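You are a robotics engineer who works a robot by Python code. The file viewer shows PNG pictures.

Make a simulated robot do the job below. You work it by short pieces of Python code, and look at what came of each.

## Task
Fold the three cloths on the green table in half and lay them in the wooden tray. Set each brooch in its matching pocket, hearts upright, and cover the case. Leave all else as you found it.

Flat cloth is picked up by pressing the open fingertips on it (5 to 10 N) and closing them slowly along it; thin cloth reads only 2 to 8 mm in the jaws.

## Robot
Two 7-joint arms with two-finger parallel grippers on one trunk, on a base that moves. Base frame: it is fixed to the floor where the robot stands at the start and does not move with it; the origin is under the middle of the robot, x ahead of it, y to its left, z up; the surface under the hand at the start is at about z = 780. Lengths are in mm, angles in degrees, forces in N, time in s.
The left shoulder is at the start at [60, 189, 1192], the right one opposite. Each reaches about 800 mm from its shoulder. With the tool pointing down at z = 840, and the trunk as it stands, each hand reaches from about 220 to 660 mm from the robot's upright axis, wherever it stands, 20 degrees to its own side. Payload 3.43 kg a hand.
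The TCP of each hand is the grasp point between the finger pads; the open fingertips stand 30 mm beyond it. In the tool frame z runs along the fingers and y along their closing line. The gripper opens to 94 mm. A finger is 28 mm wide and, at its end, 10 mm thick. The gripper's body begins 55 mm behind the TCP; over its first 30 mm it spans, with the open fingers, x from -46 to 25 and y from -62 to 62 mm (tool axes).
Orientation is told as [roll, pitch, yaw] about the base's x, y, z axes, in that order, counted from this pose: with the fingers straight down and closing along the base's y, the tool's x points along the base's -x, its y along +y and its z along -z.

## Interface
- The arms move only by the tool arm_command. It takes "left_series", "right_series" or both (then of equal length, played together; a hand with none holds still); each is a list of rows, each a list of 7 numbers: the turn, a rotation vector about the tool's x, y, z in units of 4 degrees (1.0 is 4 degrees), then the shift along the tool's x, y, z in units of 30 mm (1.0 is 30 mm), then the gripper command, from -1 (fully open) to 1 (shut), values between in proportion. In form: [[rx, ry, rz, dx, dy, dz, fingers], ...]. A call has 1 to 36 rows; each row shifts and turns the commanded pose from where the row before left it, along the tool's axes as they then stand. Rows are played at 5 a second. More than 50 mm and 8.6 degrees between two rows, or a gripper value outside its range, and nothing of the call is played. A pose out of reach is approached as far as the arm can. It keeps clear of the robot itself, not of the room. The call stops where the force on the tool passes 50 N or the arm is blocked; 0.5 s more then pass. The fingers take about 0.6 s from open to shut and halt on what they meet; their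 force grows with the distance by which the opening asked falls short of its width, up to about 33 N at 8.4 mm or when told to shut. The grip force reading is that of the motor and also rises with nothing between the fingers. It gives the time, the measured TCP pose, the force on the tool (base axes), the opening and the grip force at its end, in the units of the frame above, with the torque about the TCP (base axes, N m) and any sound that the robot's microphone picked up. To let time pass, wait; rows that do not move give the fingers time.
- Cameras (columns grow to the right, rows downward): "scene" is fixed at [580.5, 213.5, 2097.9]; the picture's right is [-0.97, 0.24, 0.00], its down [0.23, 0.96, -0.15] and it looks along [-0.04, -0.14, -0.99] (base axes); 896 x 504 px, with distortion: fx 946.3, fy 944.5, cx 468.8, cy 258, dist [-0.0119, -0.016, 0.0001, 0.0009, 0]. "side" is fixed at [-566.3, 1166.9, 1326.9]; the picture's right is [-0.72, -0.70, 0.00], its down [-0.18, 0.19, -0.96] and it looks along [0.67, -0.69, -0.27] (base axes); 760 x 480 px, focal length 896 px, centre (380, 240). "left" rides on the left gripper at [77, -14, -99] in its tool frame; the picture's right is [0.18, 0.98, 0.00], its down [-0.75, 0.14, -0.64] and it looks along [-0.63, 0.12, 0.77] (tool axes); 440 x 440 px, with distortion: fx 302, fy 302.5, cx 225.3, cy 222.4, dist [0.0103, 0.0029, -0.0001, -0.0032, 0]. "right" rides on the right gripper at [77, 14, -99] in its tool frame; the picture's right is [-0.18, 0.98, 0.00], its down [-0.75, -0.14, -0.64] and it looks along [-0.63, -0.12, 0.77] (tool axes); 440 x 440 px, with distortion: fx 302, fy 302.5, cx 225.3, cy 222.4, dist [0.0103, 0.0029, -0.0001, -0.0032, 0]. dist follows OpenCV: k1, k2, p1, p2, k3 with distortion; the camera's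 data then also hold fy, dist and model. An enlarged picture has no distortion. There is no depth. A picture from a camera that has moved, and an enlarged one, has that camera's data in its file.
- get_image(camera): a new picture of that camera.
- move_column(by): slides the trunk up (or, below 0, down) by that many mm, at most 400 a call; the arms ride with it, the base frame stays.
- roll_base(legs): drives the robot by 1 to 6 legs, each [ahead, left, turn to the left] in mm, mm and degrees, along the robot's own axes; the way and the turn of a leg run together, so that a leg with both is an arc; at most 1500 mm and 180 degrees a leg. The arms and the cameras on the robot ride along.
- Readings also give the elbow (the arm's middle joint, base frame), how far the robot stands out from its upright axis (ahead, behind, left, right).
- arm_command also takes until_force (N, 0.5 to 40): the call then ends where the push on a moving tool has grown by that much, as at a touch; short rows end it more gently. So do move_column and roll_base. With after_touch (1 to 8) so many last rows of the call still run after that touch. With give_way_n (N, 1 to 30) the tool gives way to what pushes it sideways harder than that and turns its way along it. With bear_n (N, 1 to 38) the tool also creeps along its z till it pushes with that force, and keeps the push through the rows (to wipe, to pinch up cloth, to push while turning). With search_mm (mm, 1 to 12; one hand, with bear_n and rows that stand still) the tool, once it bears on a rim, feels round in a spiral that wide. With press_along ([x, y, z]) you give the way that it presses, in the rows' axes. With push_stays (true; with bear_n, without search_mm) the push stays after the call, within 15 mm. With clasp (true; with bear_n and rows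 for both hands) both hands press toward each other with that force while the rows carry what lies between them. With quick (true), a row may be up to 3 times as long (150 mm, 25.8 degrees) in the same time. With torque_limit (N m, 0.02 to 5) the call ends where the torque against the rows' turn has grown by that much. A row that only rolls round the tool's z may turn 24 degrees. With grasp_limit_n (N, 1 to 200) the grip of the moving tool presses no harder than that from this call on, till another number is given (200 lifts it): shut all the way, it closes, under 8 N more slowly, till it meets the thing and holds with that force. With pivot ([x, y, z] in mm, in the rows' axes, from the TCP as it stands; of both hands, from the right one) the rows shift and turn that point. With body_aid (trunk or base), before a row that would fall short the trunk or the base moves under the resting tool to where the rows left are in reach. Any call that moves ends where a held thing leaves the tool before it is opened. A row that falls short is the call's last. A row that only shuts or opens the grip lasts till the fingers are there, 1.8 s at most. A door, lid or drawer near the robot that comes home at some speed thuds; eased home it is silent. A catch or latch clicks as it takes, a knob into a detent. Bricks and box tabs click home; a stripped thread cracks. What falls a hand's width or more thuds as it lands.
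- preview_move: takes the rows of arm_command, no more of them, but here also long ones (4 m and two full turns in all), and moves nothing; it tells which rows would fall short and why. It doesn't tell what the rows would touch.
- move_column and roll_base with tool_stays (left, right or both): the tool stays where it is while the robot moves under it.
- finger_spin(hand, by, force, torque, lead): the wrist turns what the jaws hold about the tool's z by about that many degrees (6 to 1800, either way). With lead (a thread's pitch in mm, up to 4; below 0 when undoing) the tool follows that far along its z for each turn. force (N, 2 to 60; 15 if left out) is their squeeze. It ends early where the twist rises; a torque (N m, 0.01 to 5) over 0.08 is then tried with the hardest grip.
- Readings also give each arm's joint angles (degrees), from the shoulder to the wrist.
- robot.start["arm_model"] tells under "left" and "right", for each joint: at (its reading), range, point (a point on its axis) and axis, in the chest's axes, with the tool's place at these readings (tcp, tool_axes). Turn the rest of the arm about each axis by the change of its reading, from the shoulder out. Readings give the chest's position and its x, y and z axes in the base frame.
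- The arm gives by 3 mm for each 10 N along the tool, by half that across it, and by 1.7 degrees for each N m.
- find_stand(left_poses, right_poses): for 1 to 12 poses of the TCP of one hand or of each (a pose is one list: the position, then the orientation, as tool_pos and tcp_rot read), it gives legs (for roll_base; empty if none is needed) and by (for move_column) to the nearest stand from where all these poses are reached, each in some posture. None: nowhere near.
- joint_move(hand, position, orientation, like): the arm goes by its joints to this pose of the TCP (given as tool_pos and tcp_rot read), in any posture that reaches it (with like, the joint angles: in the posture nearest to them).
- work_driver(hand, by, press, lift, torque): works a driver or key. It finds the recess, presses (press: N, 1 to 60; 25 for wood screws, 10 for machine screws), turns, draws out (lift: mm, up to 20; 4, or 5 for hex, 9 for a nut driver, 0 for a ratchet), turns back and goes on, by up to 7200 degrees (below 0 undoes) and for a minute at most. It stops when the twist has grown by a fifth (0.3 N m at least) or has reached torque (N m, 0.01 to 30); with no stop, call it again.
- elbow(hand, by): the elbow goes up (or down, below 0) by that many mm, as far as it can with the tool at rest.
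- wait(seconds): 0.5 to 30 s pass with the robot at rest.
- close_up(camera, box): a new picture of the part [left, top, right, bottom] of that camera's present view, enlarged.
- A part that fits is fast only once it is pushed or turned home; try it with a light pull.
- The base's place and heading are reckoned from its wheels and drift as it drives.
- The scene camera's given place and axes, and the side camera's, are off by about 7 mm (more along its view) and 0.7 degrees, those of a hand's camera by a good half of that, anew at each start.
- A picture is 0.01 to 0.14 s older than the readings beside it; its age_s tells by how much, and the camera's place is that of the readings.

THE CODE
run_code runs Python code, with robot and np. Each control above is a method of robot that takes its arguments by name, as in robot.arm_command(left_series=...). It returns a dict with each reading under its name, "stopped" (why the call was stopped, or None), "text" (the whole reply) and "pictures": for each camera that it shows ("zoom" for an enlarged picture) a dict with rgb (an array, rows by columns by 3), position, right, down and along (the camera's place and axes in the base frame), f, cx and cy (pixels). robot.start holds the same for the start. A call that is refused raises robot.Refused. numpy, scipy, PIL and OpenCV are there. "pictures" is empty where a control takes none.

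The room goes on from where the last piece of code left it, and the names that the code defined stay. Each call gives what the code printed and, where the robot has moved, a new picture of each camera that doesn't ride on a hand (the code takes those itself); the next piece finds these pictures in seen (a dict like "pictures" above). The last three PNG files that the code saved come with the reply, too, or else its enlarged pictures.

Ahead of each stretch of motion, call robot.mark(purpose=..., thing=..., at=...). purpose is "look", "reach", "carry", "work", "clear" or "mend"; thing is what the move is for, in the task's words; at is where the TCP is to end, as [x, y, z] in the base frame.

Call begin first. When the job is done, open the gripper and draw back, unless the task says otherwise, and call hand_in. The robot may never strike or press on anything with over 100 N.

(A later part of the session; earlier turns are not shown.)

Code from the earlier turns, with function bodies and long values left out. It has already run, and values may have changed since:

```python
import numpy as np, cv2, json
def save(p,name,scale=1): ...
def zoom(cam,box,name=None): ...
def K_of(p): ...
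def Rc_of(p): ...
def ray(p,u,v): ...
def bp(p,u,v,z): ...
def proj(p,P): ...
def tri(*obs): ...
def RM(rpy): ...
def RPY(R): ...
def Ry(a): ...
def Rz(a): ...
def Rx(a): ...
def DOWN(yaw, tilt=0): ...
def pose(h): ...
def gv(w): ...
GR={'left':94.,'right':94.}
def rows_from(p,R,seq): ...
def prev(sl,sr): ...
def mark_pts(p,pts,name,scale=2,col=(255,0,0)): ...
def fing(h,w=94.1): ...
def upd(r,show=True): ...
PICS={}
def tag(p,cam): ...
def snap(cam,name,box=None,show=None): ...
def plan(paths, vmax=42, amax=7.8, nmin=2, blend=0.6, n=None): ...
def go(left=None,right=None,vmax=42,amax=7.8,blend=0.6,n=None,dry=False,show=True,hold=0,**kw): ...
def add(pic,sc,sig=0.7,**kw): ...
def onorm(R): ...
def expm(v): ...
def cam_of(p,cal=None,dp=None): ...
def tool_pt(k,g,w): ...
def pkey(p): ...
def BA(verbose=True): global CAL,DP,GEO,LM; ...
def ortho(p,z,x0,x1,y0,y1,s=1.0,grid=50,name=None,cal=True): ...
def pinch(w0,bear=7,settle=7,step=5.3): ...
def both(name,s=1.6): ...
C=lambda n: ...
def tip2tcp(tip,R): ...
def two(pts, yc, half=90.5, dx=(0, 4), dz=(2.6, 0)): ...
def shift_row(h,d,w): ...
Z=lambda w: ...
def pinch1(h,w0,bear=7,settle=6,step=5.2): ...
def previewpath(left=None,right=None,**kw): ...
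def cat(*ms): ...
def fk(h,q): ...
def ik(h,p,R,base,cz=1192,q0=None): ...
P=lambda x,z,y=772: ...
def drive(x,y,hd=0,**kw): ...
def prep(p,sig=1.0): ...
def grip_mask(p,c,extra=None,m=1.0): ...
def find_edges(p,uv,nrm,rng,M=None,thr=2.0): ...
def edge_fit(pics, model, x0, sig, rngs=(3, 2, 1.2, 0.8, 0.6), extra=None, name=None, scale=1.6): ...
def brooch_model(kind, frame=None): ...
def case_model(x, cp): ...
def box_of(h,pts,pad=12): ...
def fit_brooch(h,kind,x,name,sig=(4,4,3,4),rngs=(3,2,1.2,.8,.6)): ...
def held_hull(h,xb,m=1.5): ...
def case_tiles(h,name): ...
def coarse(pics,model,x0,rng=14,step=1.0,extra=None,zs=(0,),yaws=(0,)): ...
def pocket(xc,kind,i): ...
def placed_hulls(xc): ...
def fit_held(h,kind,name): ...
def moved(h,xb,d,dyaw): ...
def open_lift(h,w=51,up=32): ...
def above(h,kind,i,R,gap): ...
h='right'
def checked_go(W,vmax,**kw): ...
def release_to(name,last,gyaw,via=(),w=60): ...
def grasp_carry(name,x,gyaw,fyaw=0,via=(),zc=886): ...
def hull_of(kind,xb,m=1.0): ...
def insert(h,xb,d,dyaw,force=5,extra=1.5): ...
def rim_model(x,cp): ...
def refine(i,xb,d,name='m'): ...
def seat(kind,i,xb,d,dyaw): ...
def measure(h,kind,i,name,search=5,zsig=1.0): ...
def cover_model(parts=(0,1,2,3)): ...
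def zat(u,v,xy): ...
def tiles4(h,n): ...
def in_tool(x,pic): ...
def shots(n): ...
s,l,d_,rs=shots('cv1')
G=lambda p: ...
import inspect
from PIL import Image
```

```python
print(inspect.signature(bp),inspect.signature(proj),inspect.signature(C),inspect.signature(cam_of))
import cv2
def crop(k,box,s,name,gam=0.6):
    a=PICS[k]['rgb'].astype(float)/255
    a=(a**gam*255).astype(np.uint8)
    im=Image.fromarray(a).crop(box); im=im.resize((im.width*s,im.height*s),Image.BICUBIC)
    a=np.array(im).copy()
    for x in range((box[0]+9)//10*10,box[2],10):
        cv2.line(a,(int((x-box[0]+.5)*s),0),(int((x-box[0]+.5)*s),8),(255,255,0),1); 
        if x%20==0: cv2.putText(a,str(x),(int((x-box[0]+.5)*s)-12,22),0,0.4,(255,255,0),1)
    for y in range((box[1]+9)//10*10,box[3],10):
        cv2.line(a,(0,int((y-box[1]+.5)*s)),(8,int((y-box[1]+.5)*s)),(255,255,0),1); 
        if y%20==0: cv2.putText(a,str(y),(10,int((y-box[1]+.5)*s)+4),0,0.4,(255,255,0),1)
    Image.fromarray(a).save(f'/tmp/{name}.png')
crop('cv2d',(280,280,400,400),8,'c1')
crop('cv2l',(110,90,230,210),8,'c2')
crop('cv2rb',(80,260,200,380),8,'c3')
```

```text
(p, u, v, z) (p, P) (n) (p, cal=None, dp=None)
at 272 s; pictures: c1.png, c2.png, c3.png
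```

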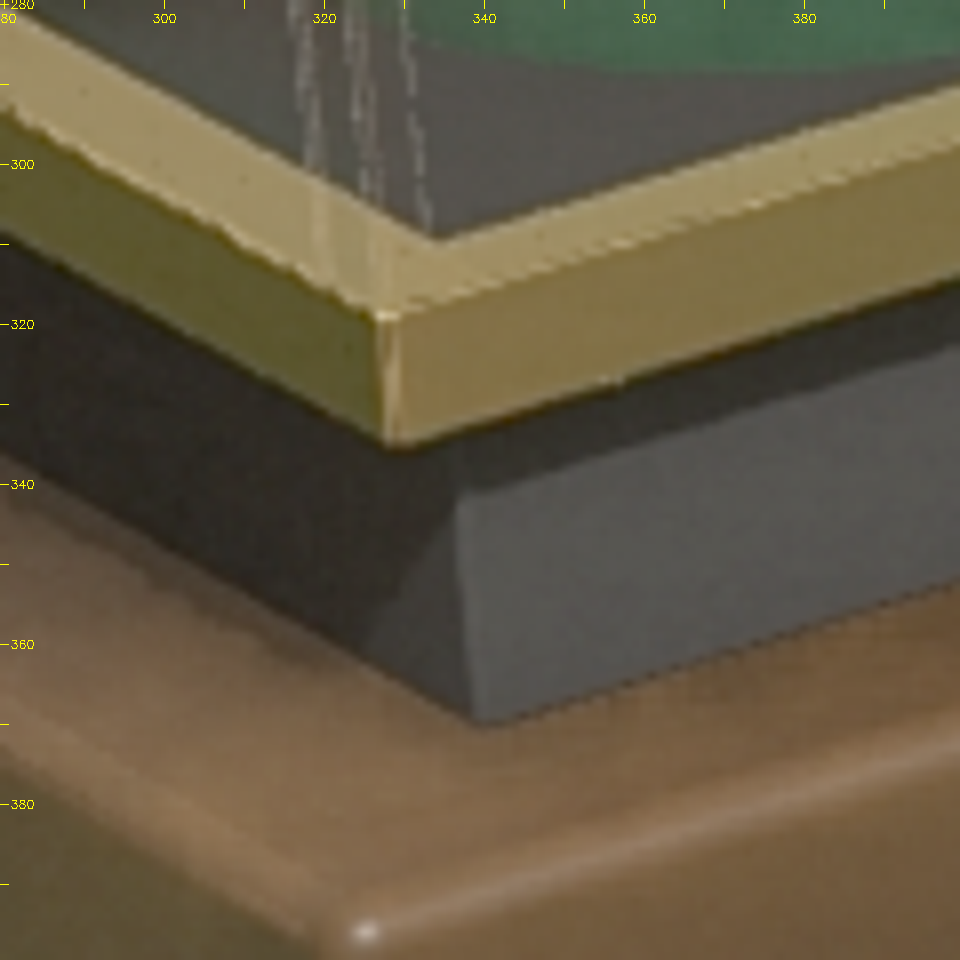

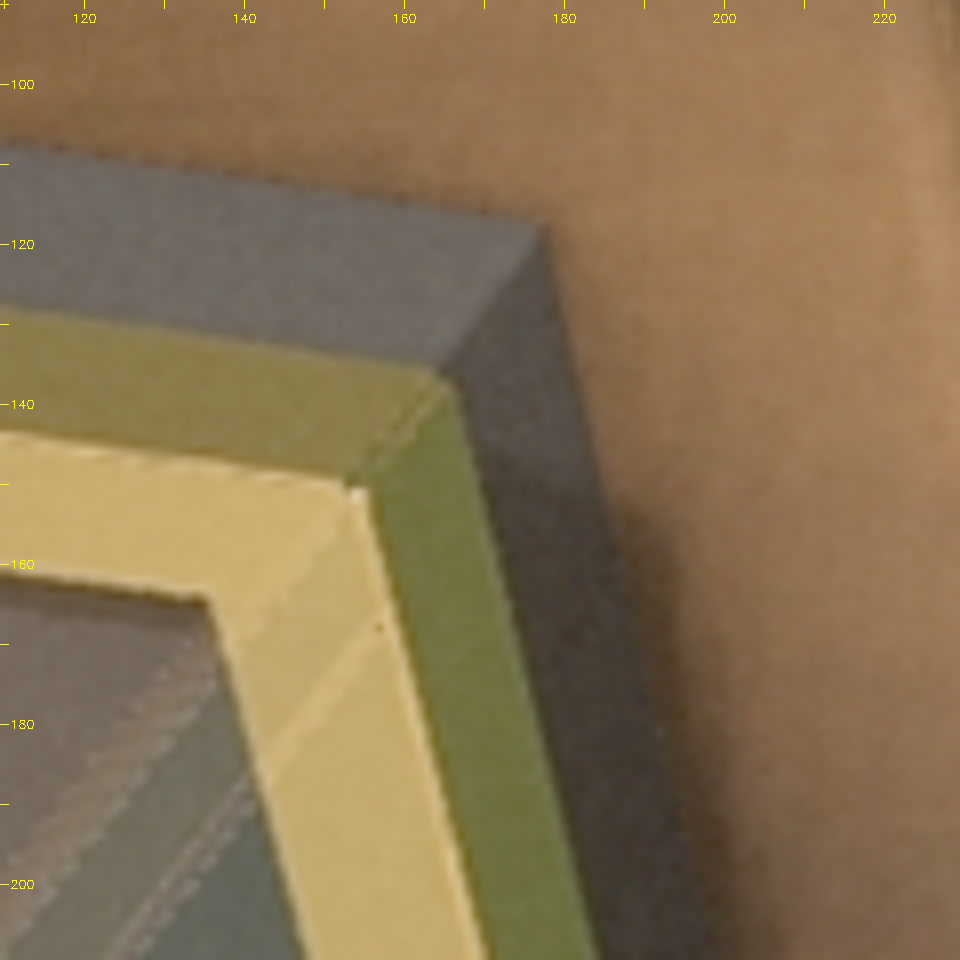

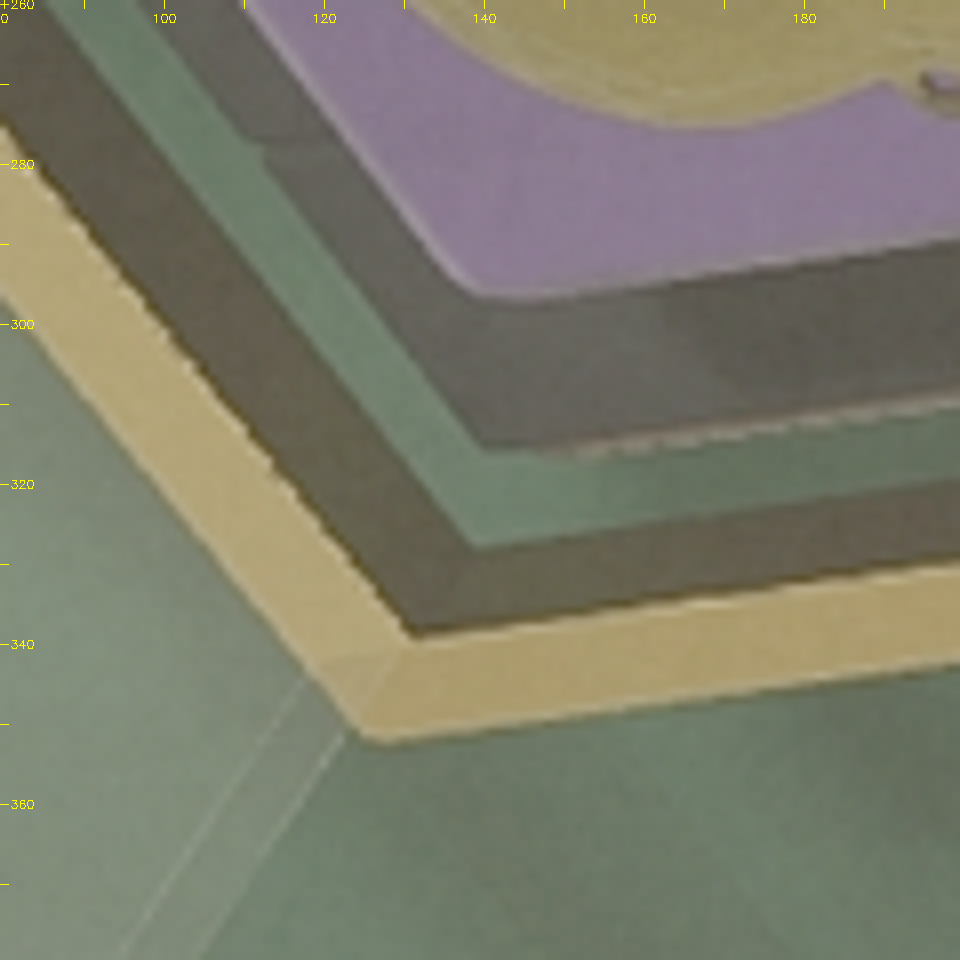

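```python
from scipy.optimize import least_squares
def px(box,s,x,y): return (box[0]+x/s-.5, box[1]+y/s-.5)
bd=(280,280);bl=(110,90);br=(80,260)
cd,cl,cr,cs=C('cv2d'),C('cv2l'),C('cv2rb'),C('cv2s')
Fd=np.array(bp(cd,*px(bd,8,480,729),791.5)); Fl=np.array(bp(cl,*px(bl,8,545,222),791.5))
print(Fd,Fl)
od=px(bd,8,395,452); ol=px(bl,8,452,370)
def res(d): return np.r_[np.ravel(proj(cd,Fd+d))-od, np.ravel(proj(cl,Fl+d))-ol]
s=least_squares(res,[-6,6,15]); print('near-left outer-bottom rel. to foam bottom corner',s.x,s.fun, 'sd',np.sqrt(np.diag(np.linalg.inv(s.jac.T@s.jac)))*0.5)
for dz in (13,14,15,16,17):
    print(dz,np.array(bp(cd,*od,791.5+dz))-Fd,np.array(bp(cl,*ol,791.5+dz))-Fl)
Fr=np.array(bp(cr,*px(br,8,480,452),803.4)); print('Fr',Fr)
for dz in (1,2,3,4,5):
    print(dz,np.array(bp(cr,*px(br,8,478,549),803.4+dz))-Fr)
# scene: far side gap
a=np.array(bp(cs,190/1.5,490/1.5,803.4)); b=np.array(bp(cs,161/1.5,492/1.5,811.4)); print(a,b,b-a)
a=np.array(bp(cs,243/1.5,755/1.5,803.4)); b=np.array(bp(cs,216/1.5,757/1.5,811.4)); print(a,b,b-a)
for z in (848,850,852): print(z,bp(cs,82/1.5,477/1.5,z),bp(cs,1129/1.5,219/1.5,z))
print('wood',bp(cs,109/1.5,415/1.5,788),bp(cs,1177/1.5,162/1.5,788))
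```

```text
[641.76 595.61 791.5 ] [636.9  604.26 791.5 ]
near-left outer-bottom rel. to foam bottom corner [-6.08  4.69 13.54] [ 0.18 -0.08  0.13  0.03] sd [0.3  0.18 0.26]
13 [-4.85  4.17 13.  ] [-5.61  4.34 13.  ]
14 [-7.16  5.25 14.  ] [-6.48  4.94 14.  ]
15 [-9.48  6.32 15.  ] [-7.36  5.54 15.  ]
16 [-11.8   7.4  16. ] [-8.23  6.13 16.  ]
17 [-14.12   8.47  17.  ] [-9.1   6.73 17.  ]
Fr [780.32 275.29 803.4 ]
1 [ 3.64 -1.79  1.  ]
2 [ 2.82 -0.79  2.  ]
3 [1.99 0.21 3.  ]
4 [1.16 1.2  4.  ]
5 [0.33 2.2  5.  ]
[781.48 266.41 803.4 ] [784.54 265.35 811.4 ] [ 3.06 -1.06  8.  ]
[782.   306.17 803.4 ] [784.74 304.94 811.4 ] [ 2.74 -1.23  8.  ]
848 [789.52 259.07 848.  ] [632.9  258.51 848.  ]
850 [789.19 258.99 850.  ] [632.82 258.44 850.  ]
852 [788.86 258.91 852.  ] [632.73 258.36 852.  ]
wood [793.51 253.27 788.  ] [626.28 254.14 788.  ]
at 272 s; pictures: none, as the robot has not moved
```

```python
p,R=pose('right')
R1=Rz(-0.27)@R
p1=p+np.array([-0.7,0.5,0])
seq=[(p1,R1,0),(p1,R1,0)]
z=p1[2]
for dz in [0.7]*7+[1.2,1.6,1.8,1.8,1.6,1.2,1.0,0.8,0.7,0.6]:
    z-=dz; seq.append((np.array([p1[0],p1[1],z]),R1,0))
print(z)
rows=rows_from(p,R,seq)
print(np.round(rows[:4],3))
robot.mark(purpose='carry',thing='cover of the case',at=[float(p1[0]),float(p1[1]),875.0])
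r=robot.arm_command(right_series=[list(map(float,x)) for x in rows],until_force=5)
upd(r)
print(r['text'])
```

```text
872.8999999999996
[[0.   0.   0.07 0.02 0.02 0.   1.  ]
 [0.   0.   0.   0.   0.   0.   1.  ]
 [0.   0.   0.   0.   0.   0.02 1.  ]
 [0.   0.   0.   0.   0.   0.02 1.  ]]
t 275.9 stopped stopped in row 19 (right hand): the force on the tool changed by as much as was asked; the commanded pose now lies on the row's line, as far along as the tool got base [251.8, 382.7, -0.3] chest [253.1, 383.6, 1188.9]
  left [539.6, 740.5, 899.7] [-0.1, 0.0, 0.3] F [-0.1, 0.0, 0.4] w 52.0 g 0.0
  right [707.3, 441.5, 876.8] [-0.1, 0.0, -0.1] F [0.5, 0.1, -3.1] w 27.1 g 33.5
time_s: 275.9
left_tool_pos: [539.6, 740.5, 899.7]
left_tcp_rot: [-0.1, 0.0, 0.3]
left_contact_force: [-0.1, 0.0, 0.4]
left_ft_torque: [0.0, -0.02, 0.01]
left_width: 52.0
left_grasp_force: 0.0
left_joint angles: [36.8, 26.3, 36.5, 112.9, 0.4, 4.2, -36.8]
left_elbow: [494.1, 705.9, 1373.0]
right_tool_pos: [707.3, 441.5, 876.8]
right_tcp_rot: [-0.1, 0.0, -0.1]
right_contact_force: [0.5, 0.1, -3.1]
right_ft_torque: [-0.21, 0.0, 0.01]
right_width: 27.1
right_grasp_force: 33.5
right_joint angles: [-32.2, 56.6, 14.5, 77.1, -0.2, 31.7, 32.3]
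right_elbow: [558.9, 349.0, 1295.1]
right joints allow a turn about the tool's z of: [140.0, -200.0]
trunk travel left (down, up): [-761.0, 229.0]
robot x, y, heading: [251.8, 382.7, -0.3]
stands out: [510.0, 250.0, 420.0, 280.0]
chest position: [253.1, 383.6, 1188.9]
chest axes: [[1.0, -0.0028, -0.0019], [0.0028, 1.0, -0.0014], [0.0019, 0.0014, 1.0]]
stops so far: 1
stopped in row 19 (right hand): the force on the tool changed by as much as was asked; the commanded pose now lies on the row's line, as far along as the tool got
at 276 s; pictures: scene, side
```

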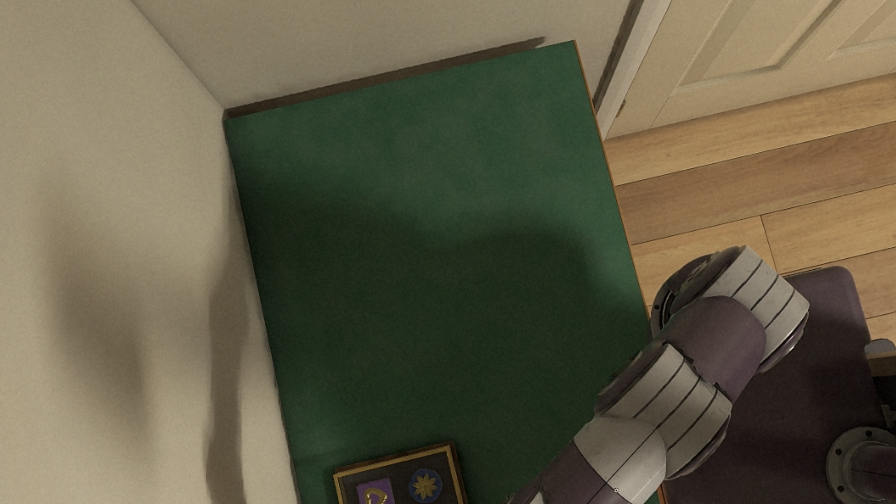

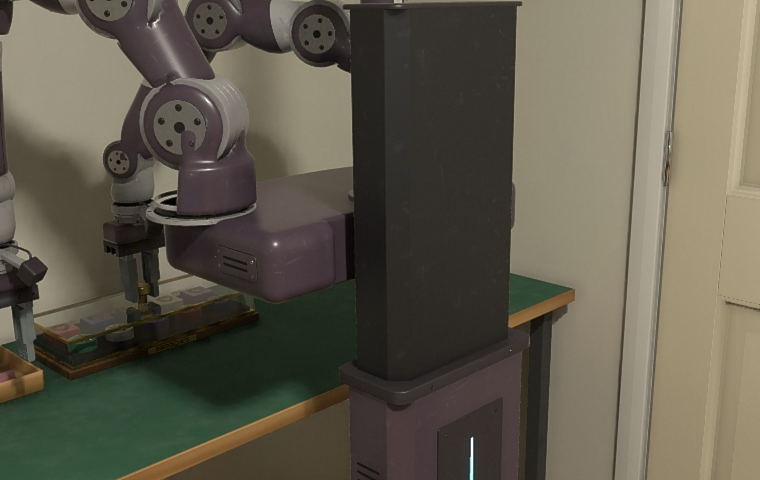

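```python
shots('cv3')
snap('side','cv3e',[160,270,280,346])
for k in ['cv3e','cv3l','cv3d']:
    p=PICS[k]
    a=(p['rgb'].astype(float)/255)**0.7*255
    im=Image.fromarray(a.astype(np.uint8)); im=im.resize((int(im.width*1.5),int(im.height*1.5)),Image.LANCZOS); im.save(f'/tmp/v_{k}.png')
```

```text
at 276 s; pictures: v_cv3e.png, v_cv3l.png, v_cv3d.png
```

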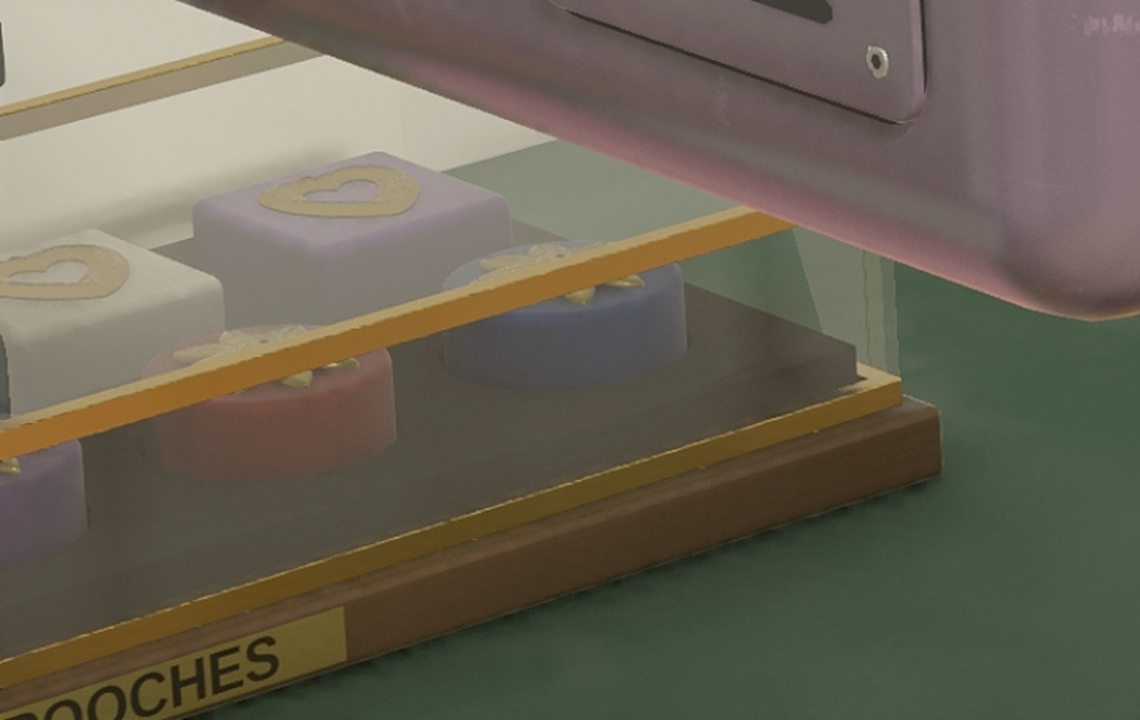

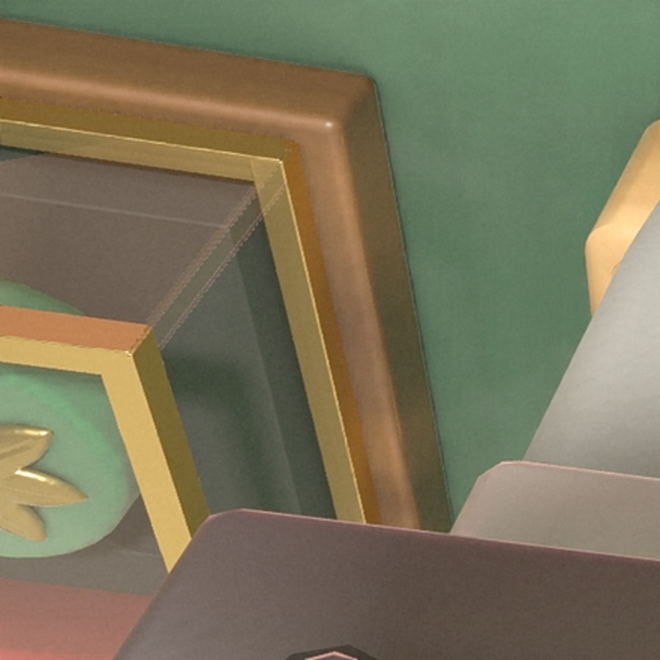

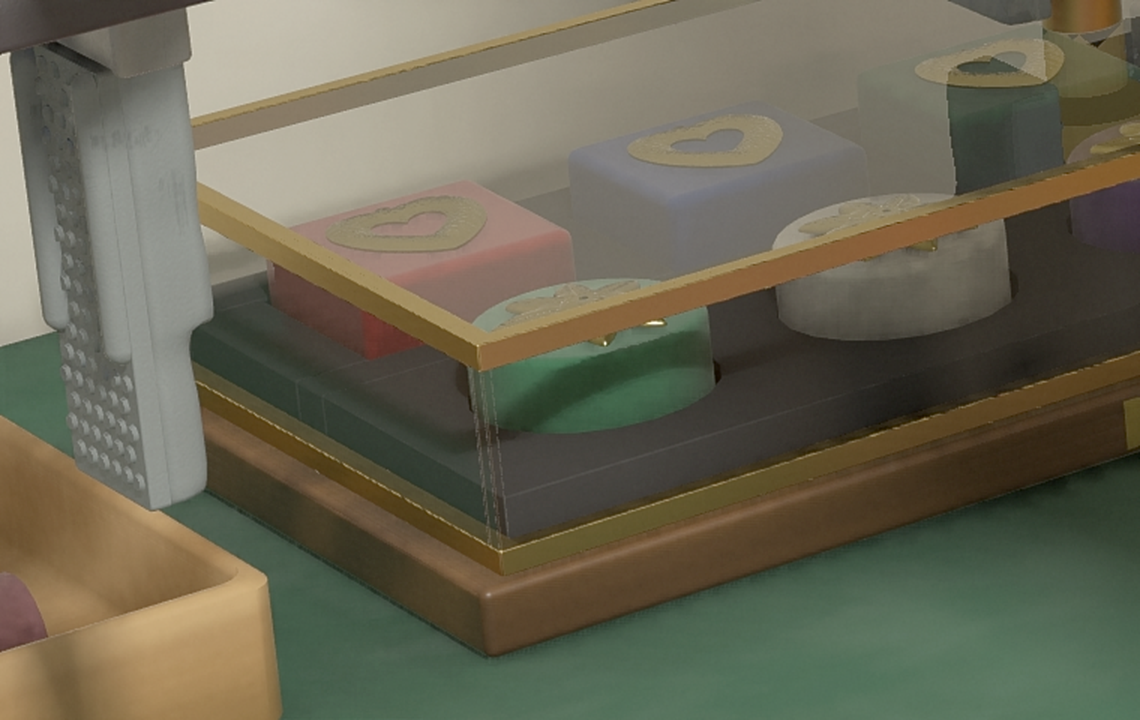

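```python
p,R=pose('right')
robot.mark(purpose='work',thing='cover of the case',at=[float(p[0]),float(p[1]),875.0])
rows=[[0,0,0,0,0,0.5/30,1.0]]*6
r=robot.arm_command(right_series=rows,until_force=8)
upd(r)
print(r['right_ft_torque'])
```

```text
t 277.9 stopped stopped in row 6 (right hand): the force on the tool changed by as much as was asked; the commanded pose now lies on the row's line, as far along as the tool got base [251.8, 382.7, -0.3] chest [253.1, 383.5, 1188.8]
  left [539.6, 740.5, 899.8] [-0.1, 0.0, 0.3] F [0.0, 0.0, 0.3] w 52.0 g 0.1
  right [707.1, 441.5, 876.8] [-0.1, -0.1, -0.1] F [0.8, -0.4, -2.6] w 27.1 g 33.1
[0.23, 0.08, 0.04]
at 278 s; pictures: scene, side
```

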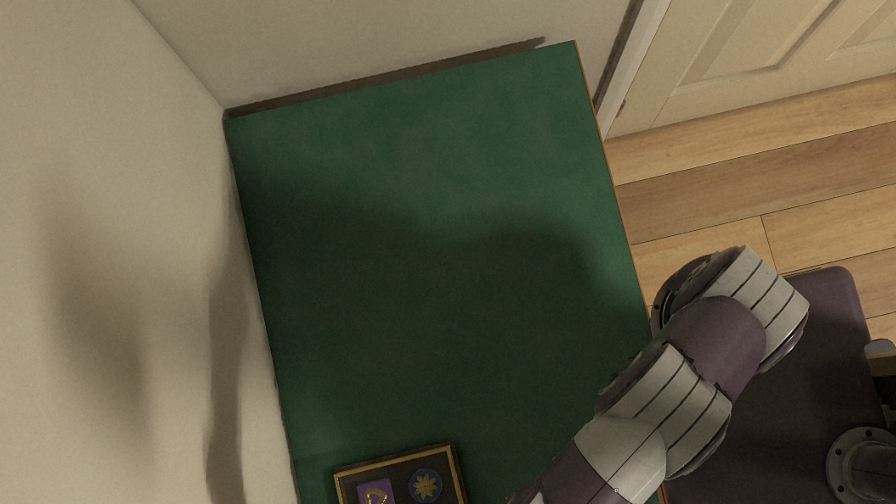

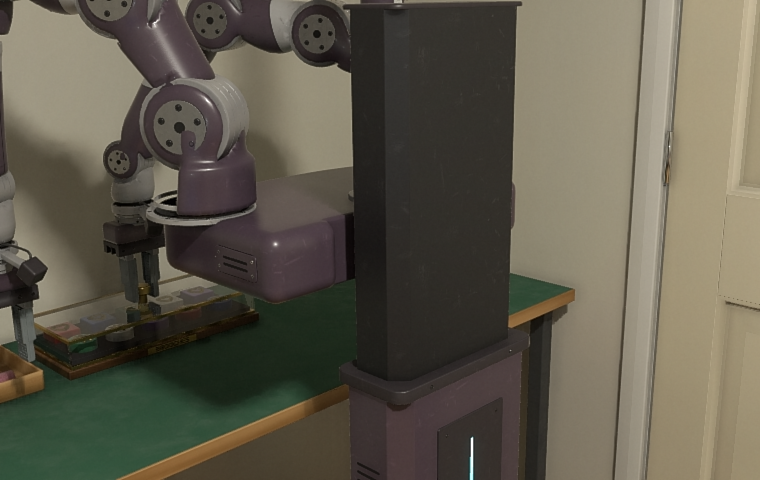

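```python
p,R=pose('right')
end=np.array([610.,350.,975.])
robot.mark(purpose='clear',thing='cover of the case',at=end.tolist())
seq=[(p,R,45),(p,R,62),(p+[0,0,4],R,72),(p+[0,0,18],R,80),(p+[0,0,42],R,80),(p+[-6,-5,68],R,80),(p+[-26,-24,86],R,80),(p+[-54,-51,94],R,80),(p+[-80,-76,97],R,80),(end,R,80)]
rows=[list(map(float,x)) for x in rows_from(p,R,seq)]
pv=robot.preview_move(right_series=rows); print(pv['text'][:300])
if 'short' not in pv['text'].split('\n')[0] or 'no row' in pv['text'].lower() or 'none' in pv['text'].lower():
    r=robot.arm_command(right_series=rows); GR['right']=80; upd(r)
```

```text
every row is in reach
t 280.6 stopped None base [251.8, 382.7, -0.3] chest [252.1, 382.8, 1188.8]
  left [539.5, 740.5, 899.7] [-0.1, 0.0, 0.3] F [-0.2, 0.0, 0.3] w 52.0 g 0.0
  right [609.6, 350.8, 975.6] [-0.1, -0.1, -0.1] F [0.2, 0.2, 0.2] w 80.0 g 0.1
at 281 s; pictures: scene, side
```

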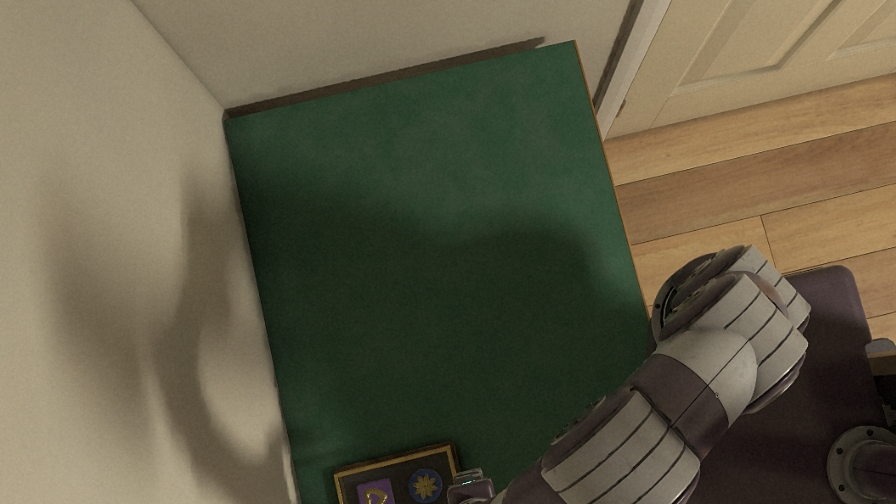

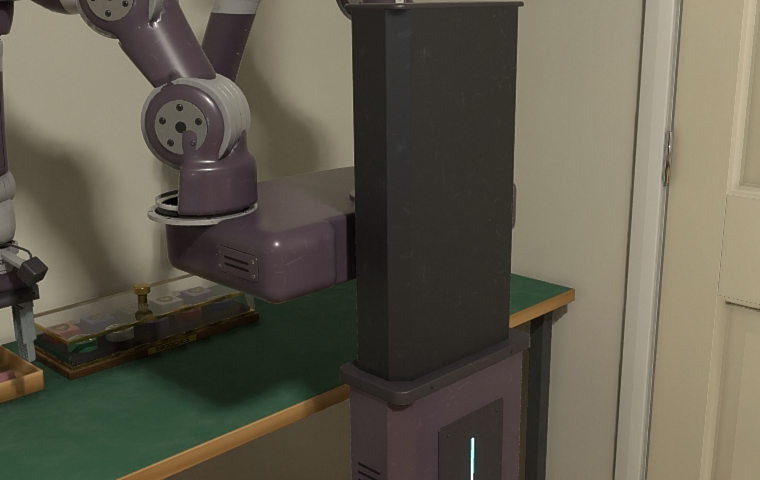

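```python
snap('side','fin_d',[20,255,280,400])
snap('right','fin_r'); snap('left','fin_l')
for k,s in [('fin_d',1.6),('fin_r',2),('fin_l',2)]:
    p=PICS[k]
    a=(p['rgb'].astype(float)/255)**0.7*255
    im=Image.fromarray(a.astype(np.uint8)); im=im.resize((int(im.width*s),int(im.height*s)),Image.LANCZOS); im.save(f'/tmp/v_{k}.png')
```

```text
at 281 s; pictures: v_fin_d.png, v_fin_r.png, v_fin_l.png
```

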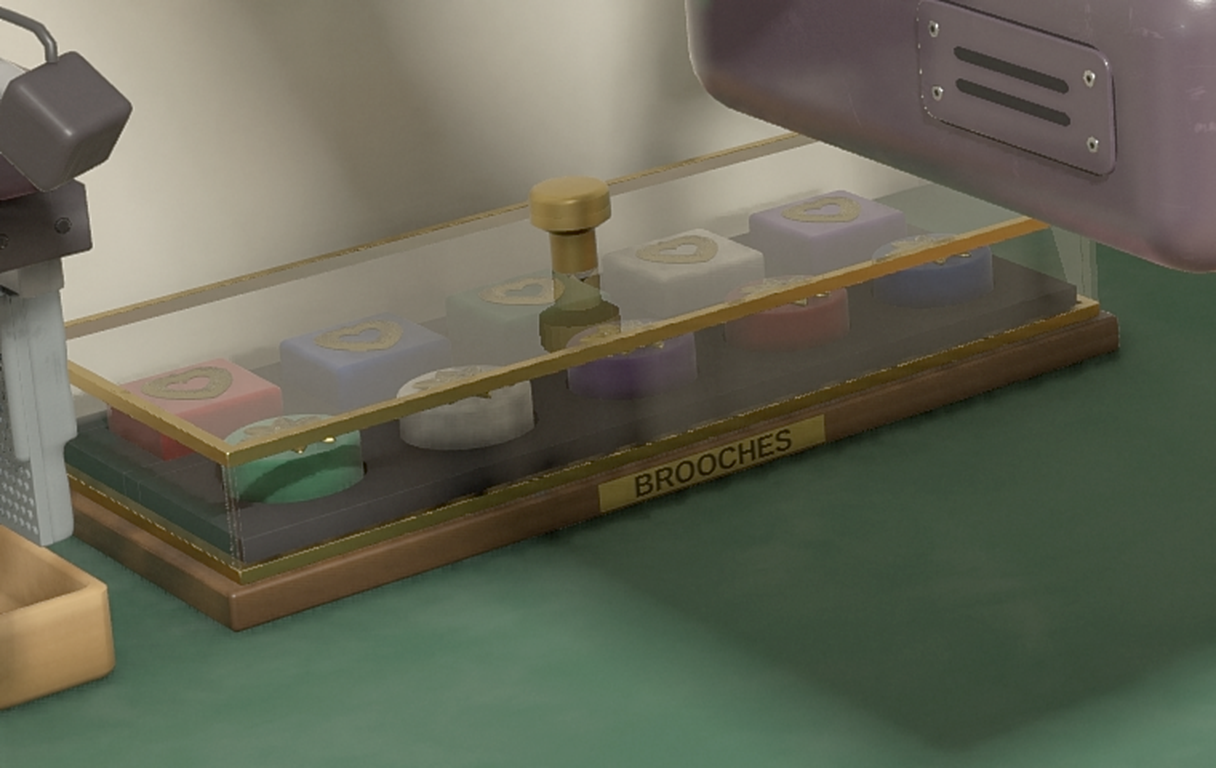

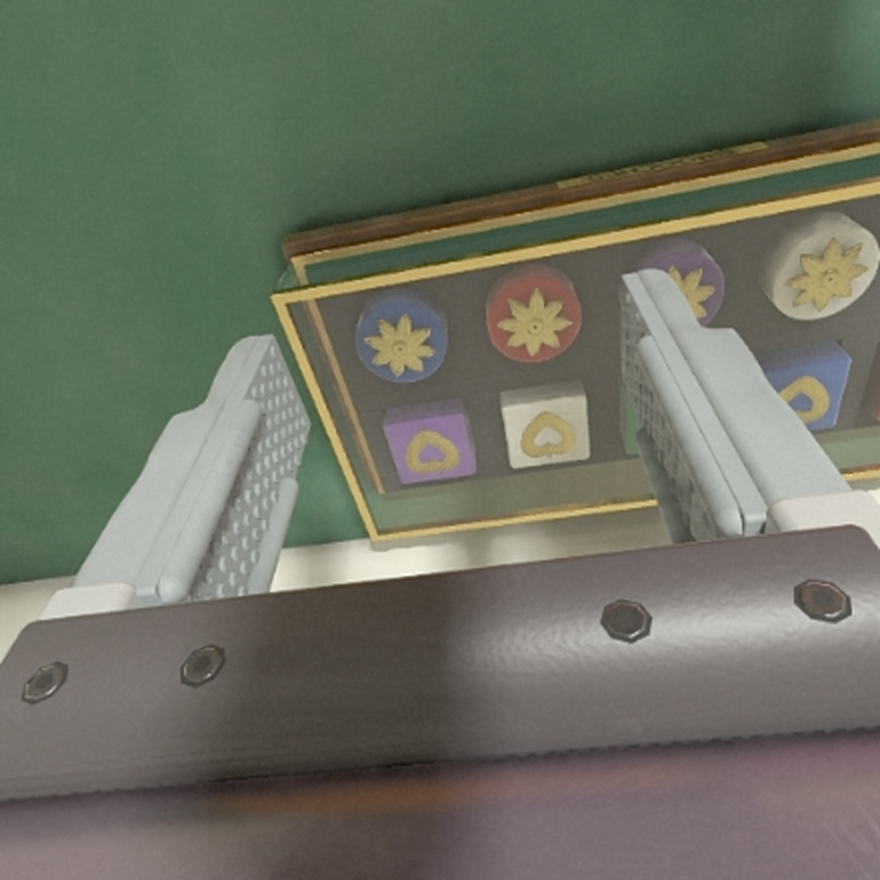

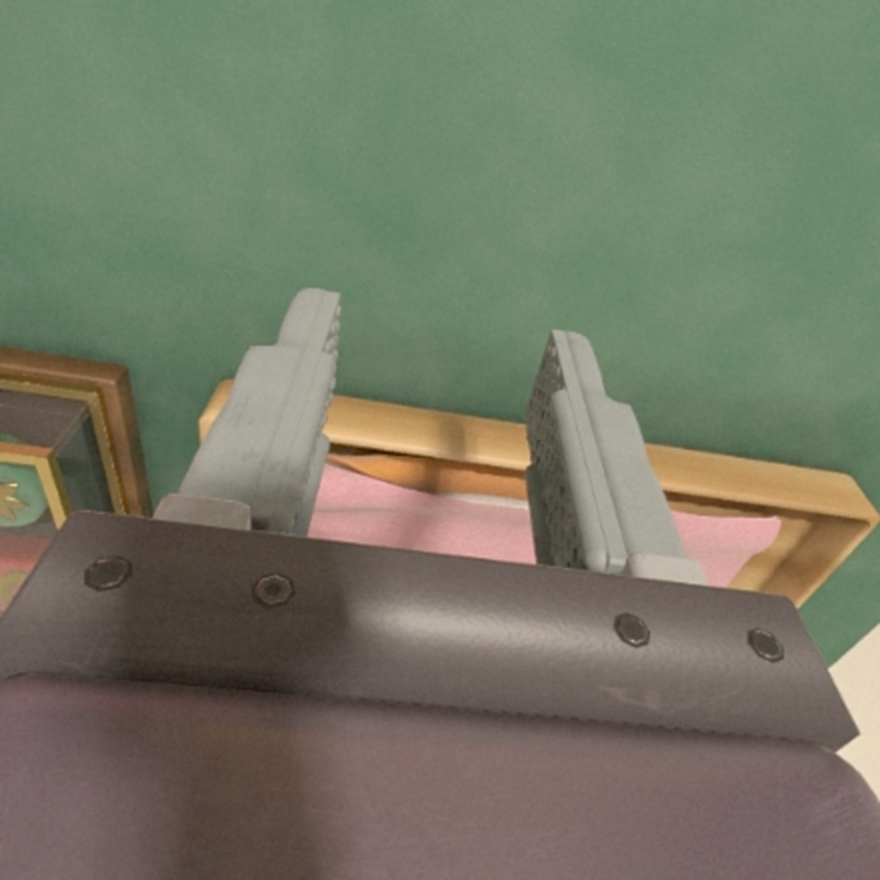

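Request:
hand_in()

```text
Handed in.
```

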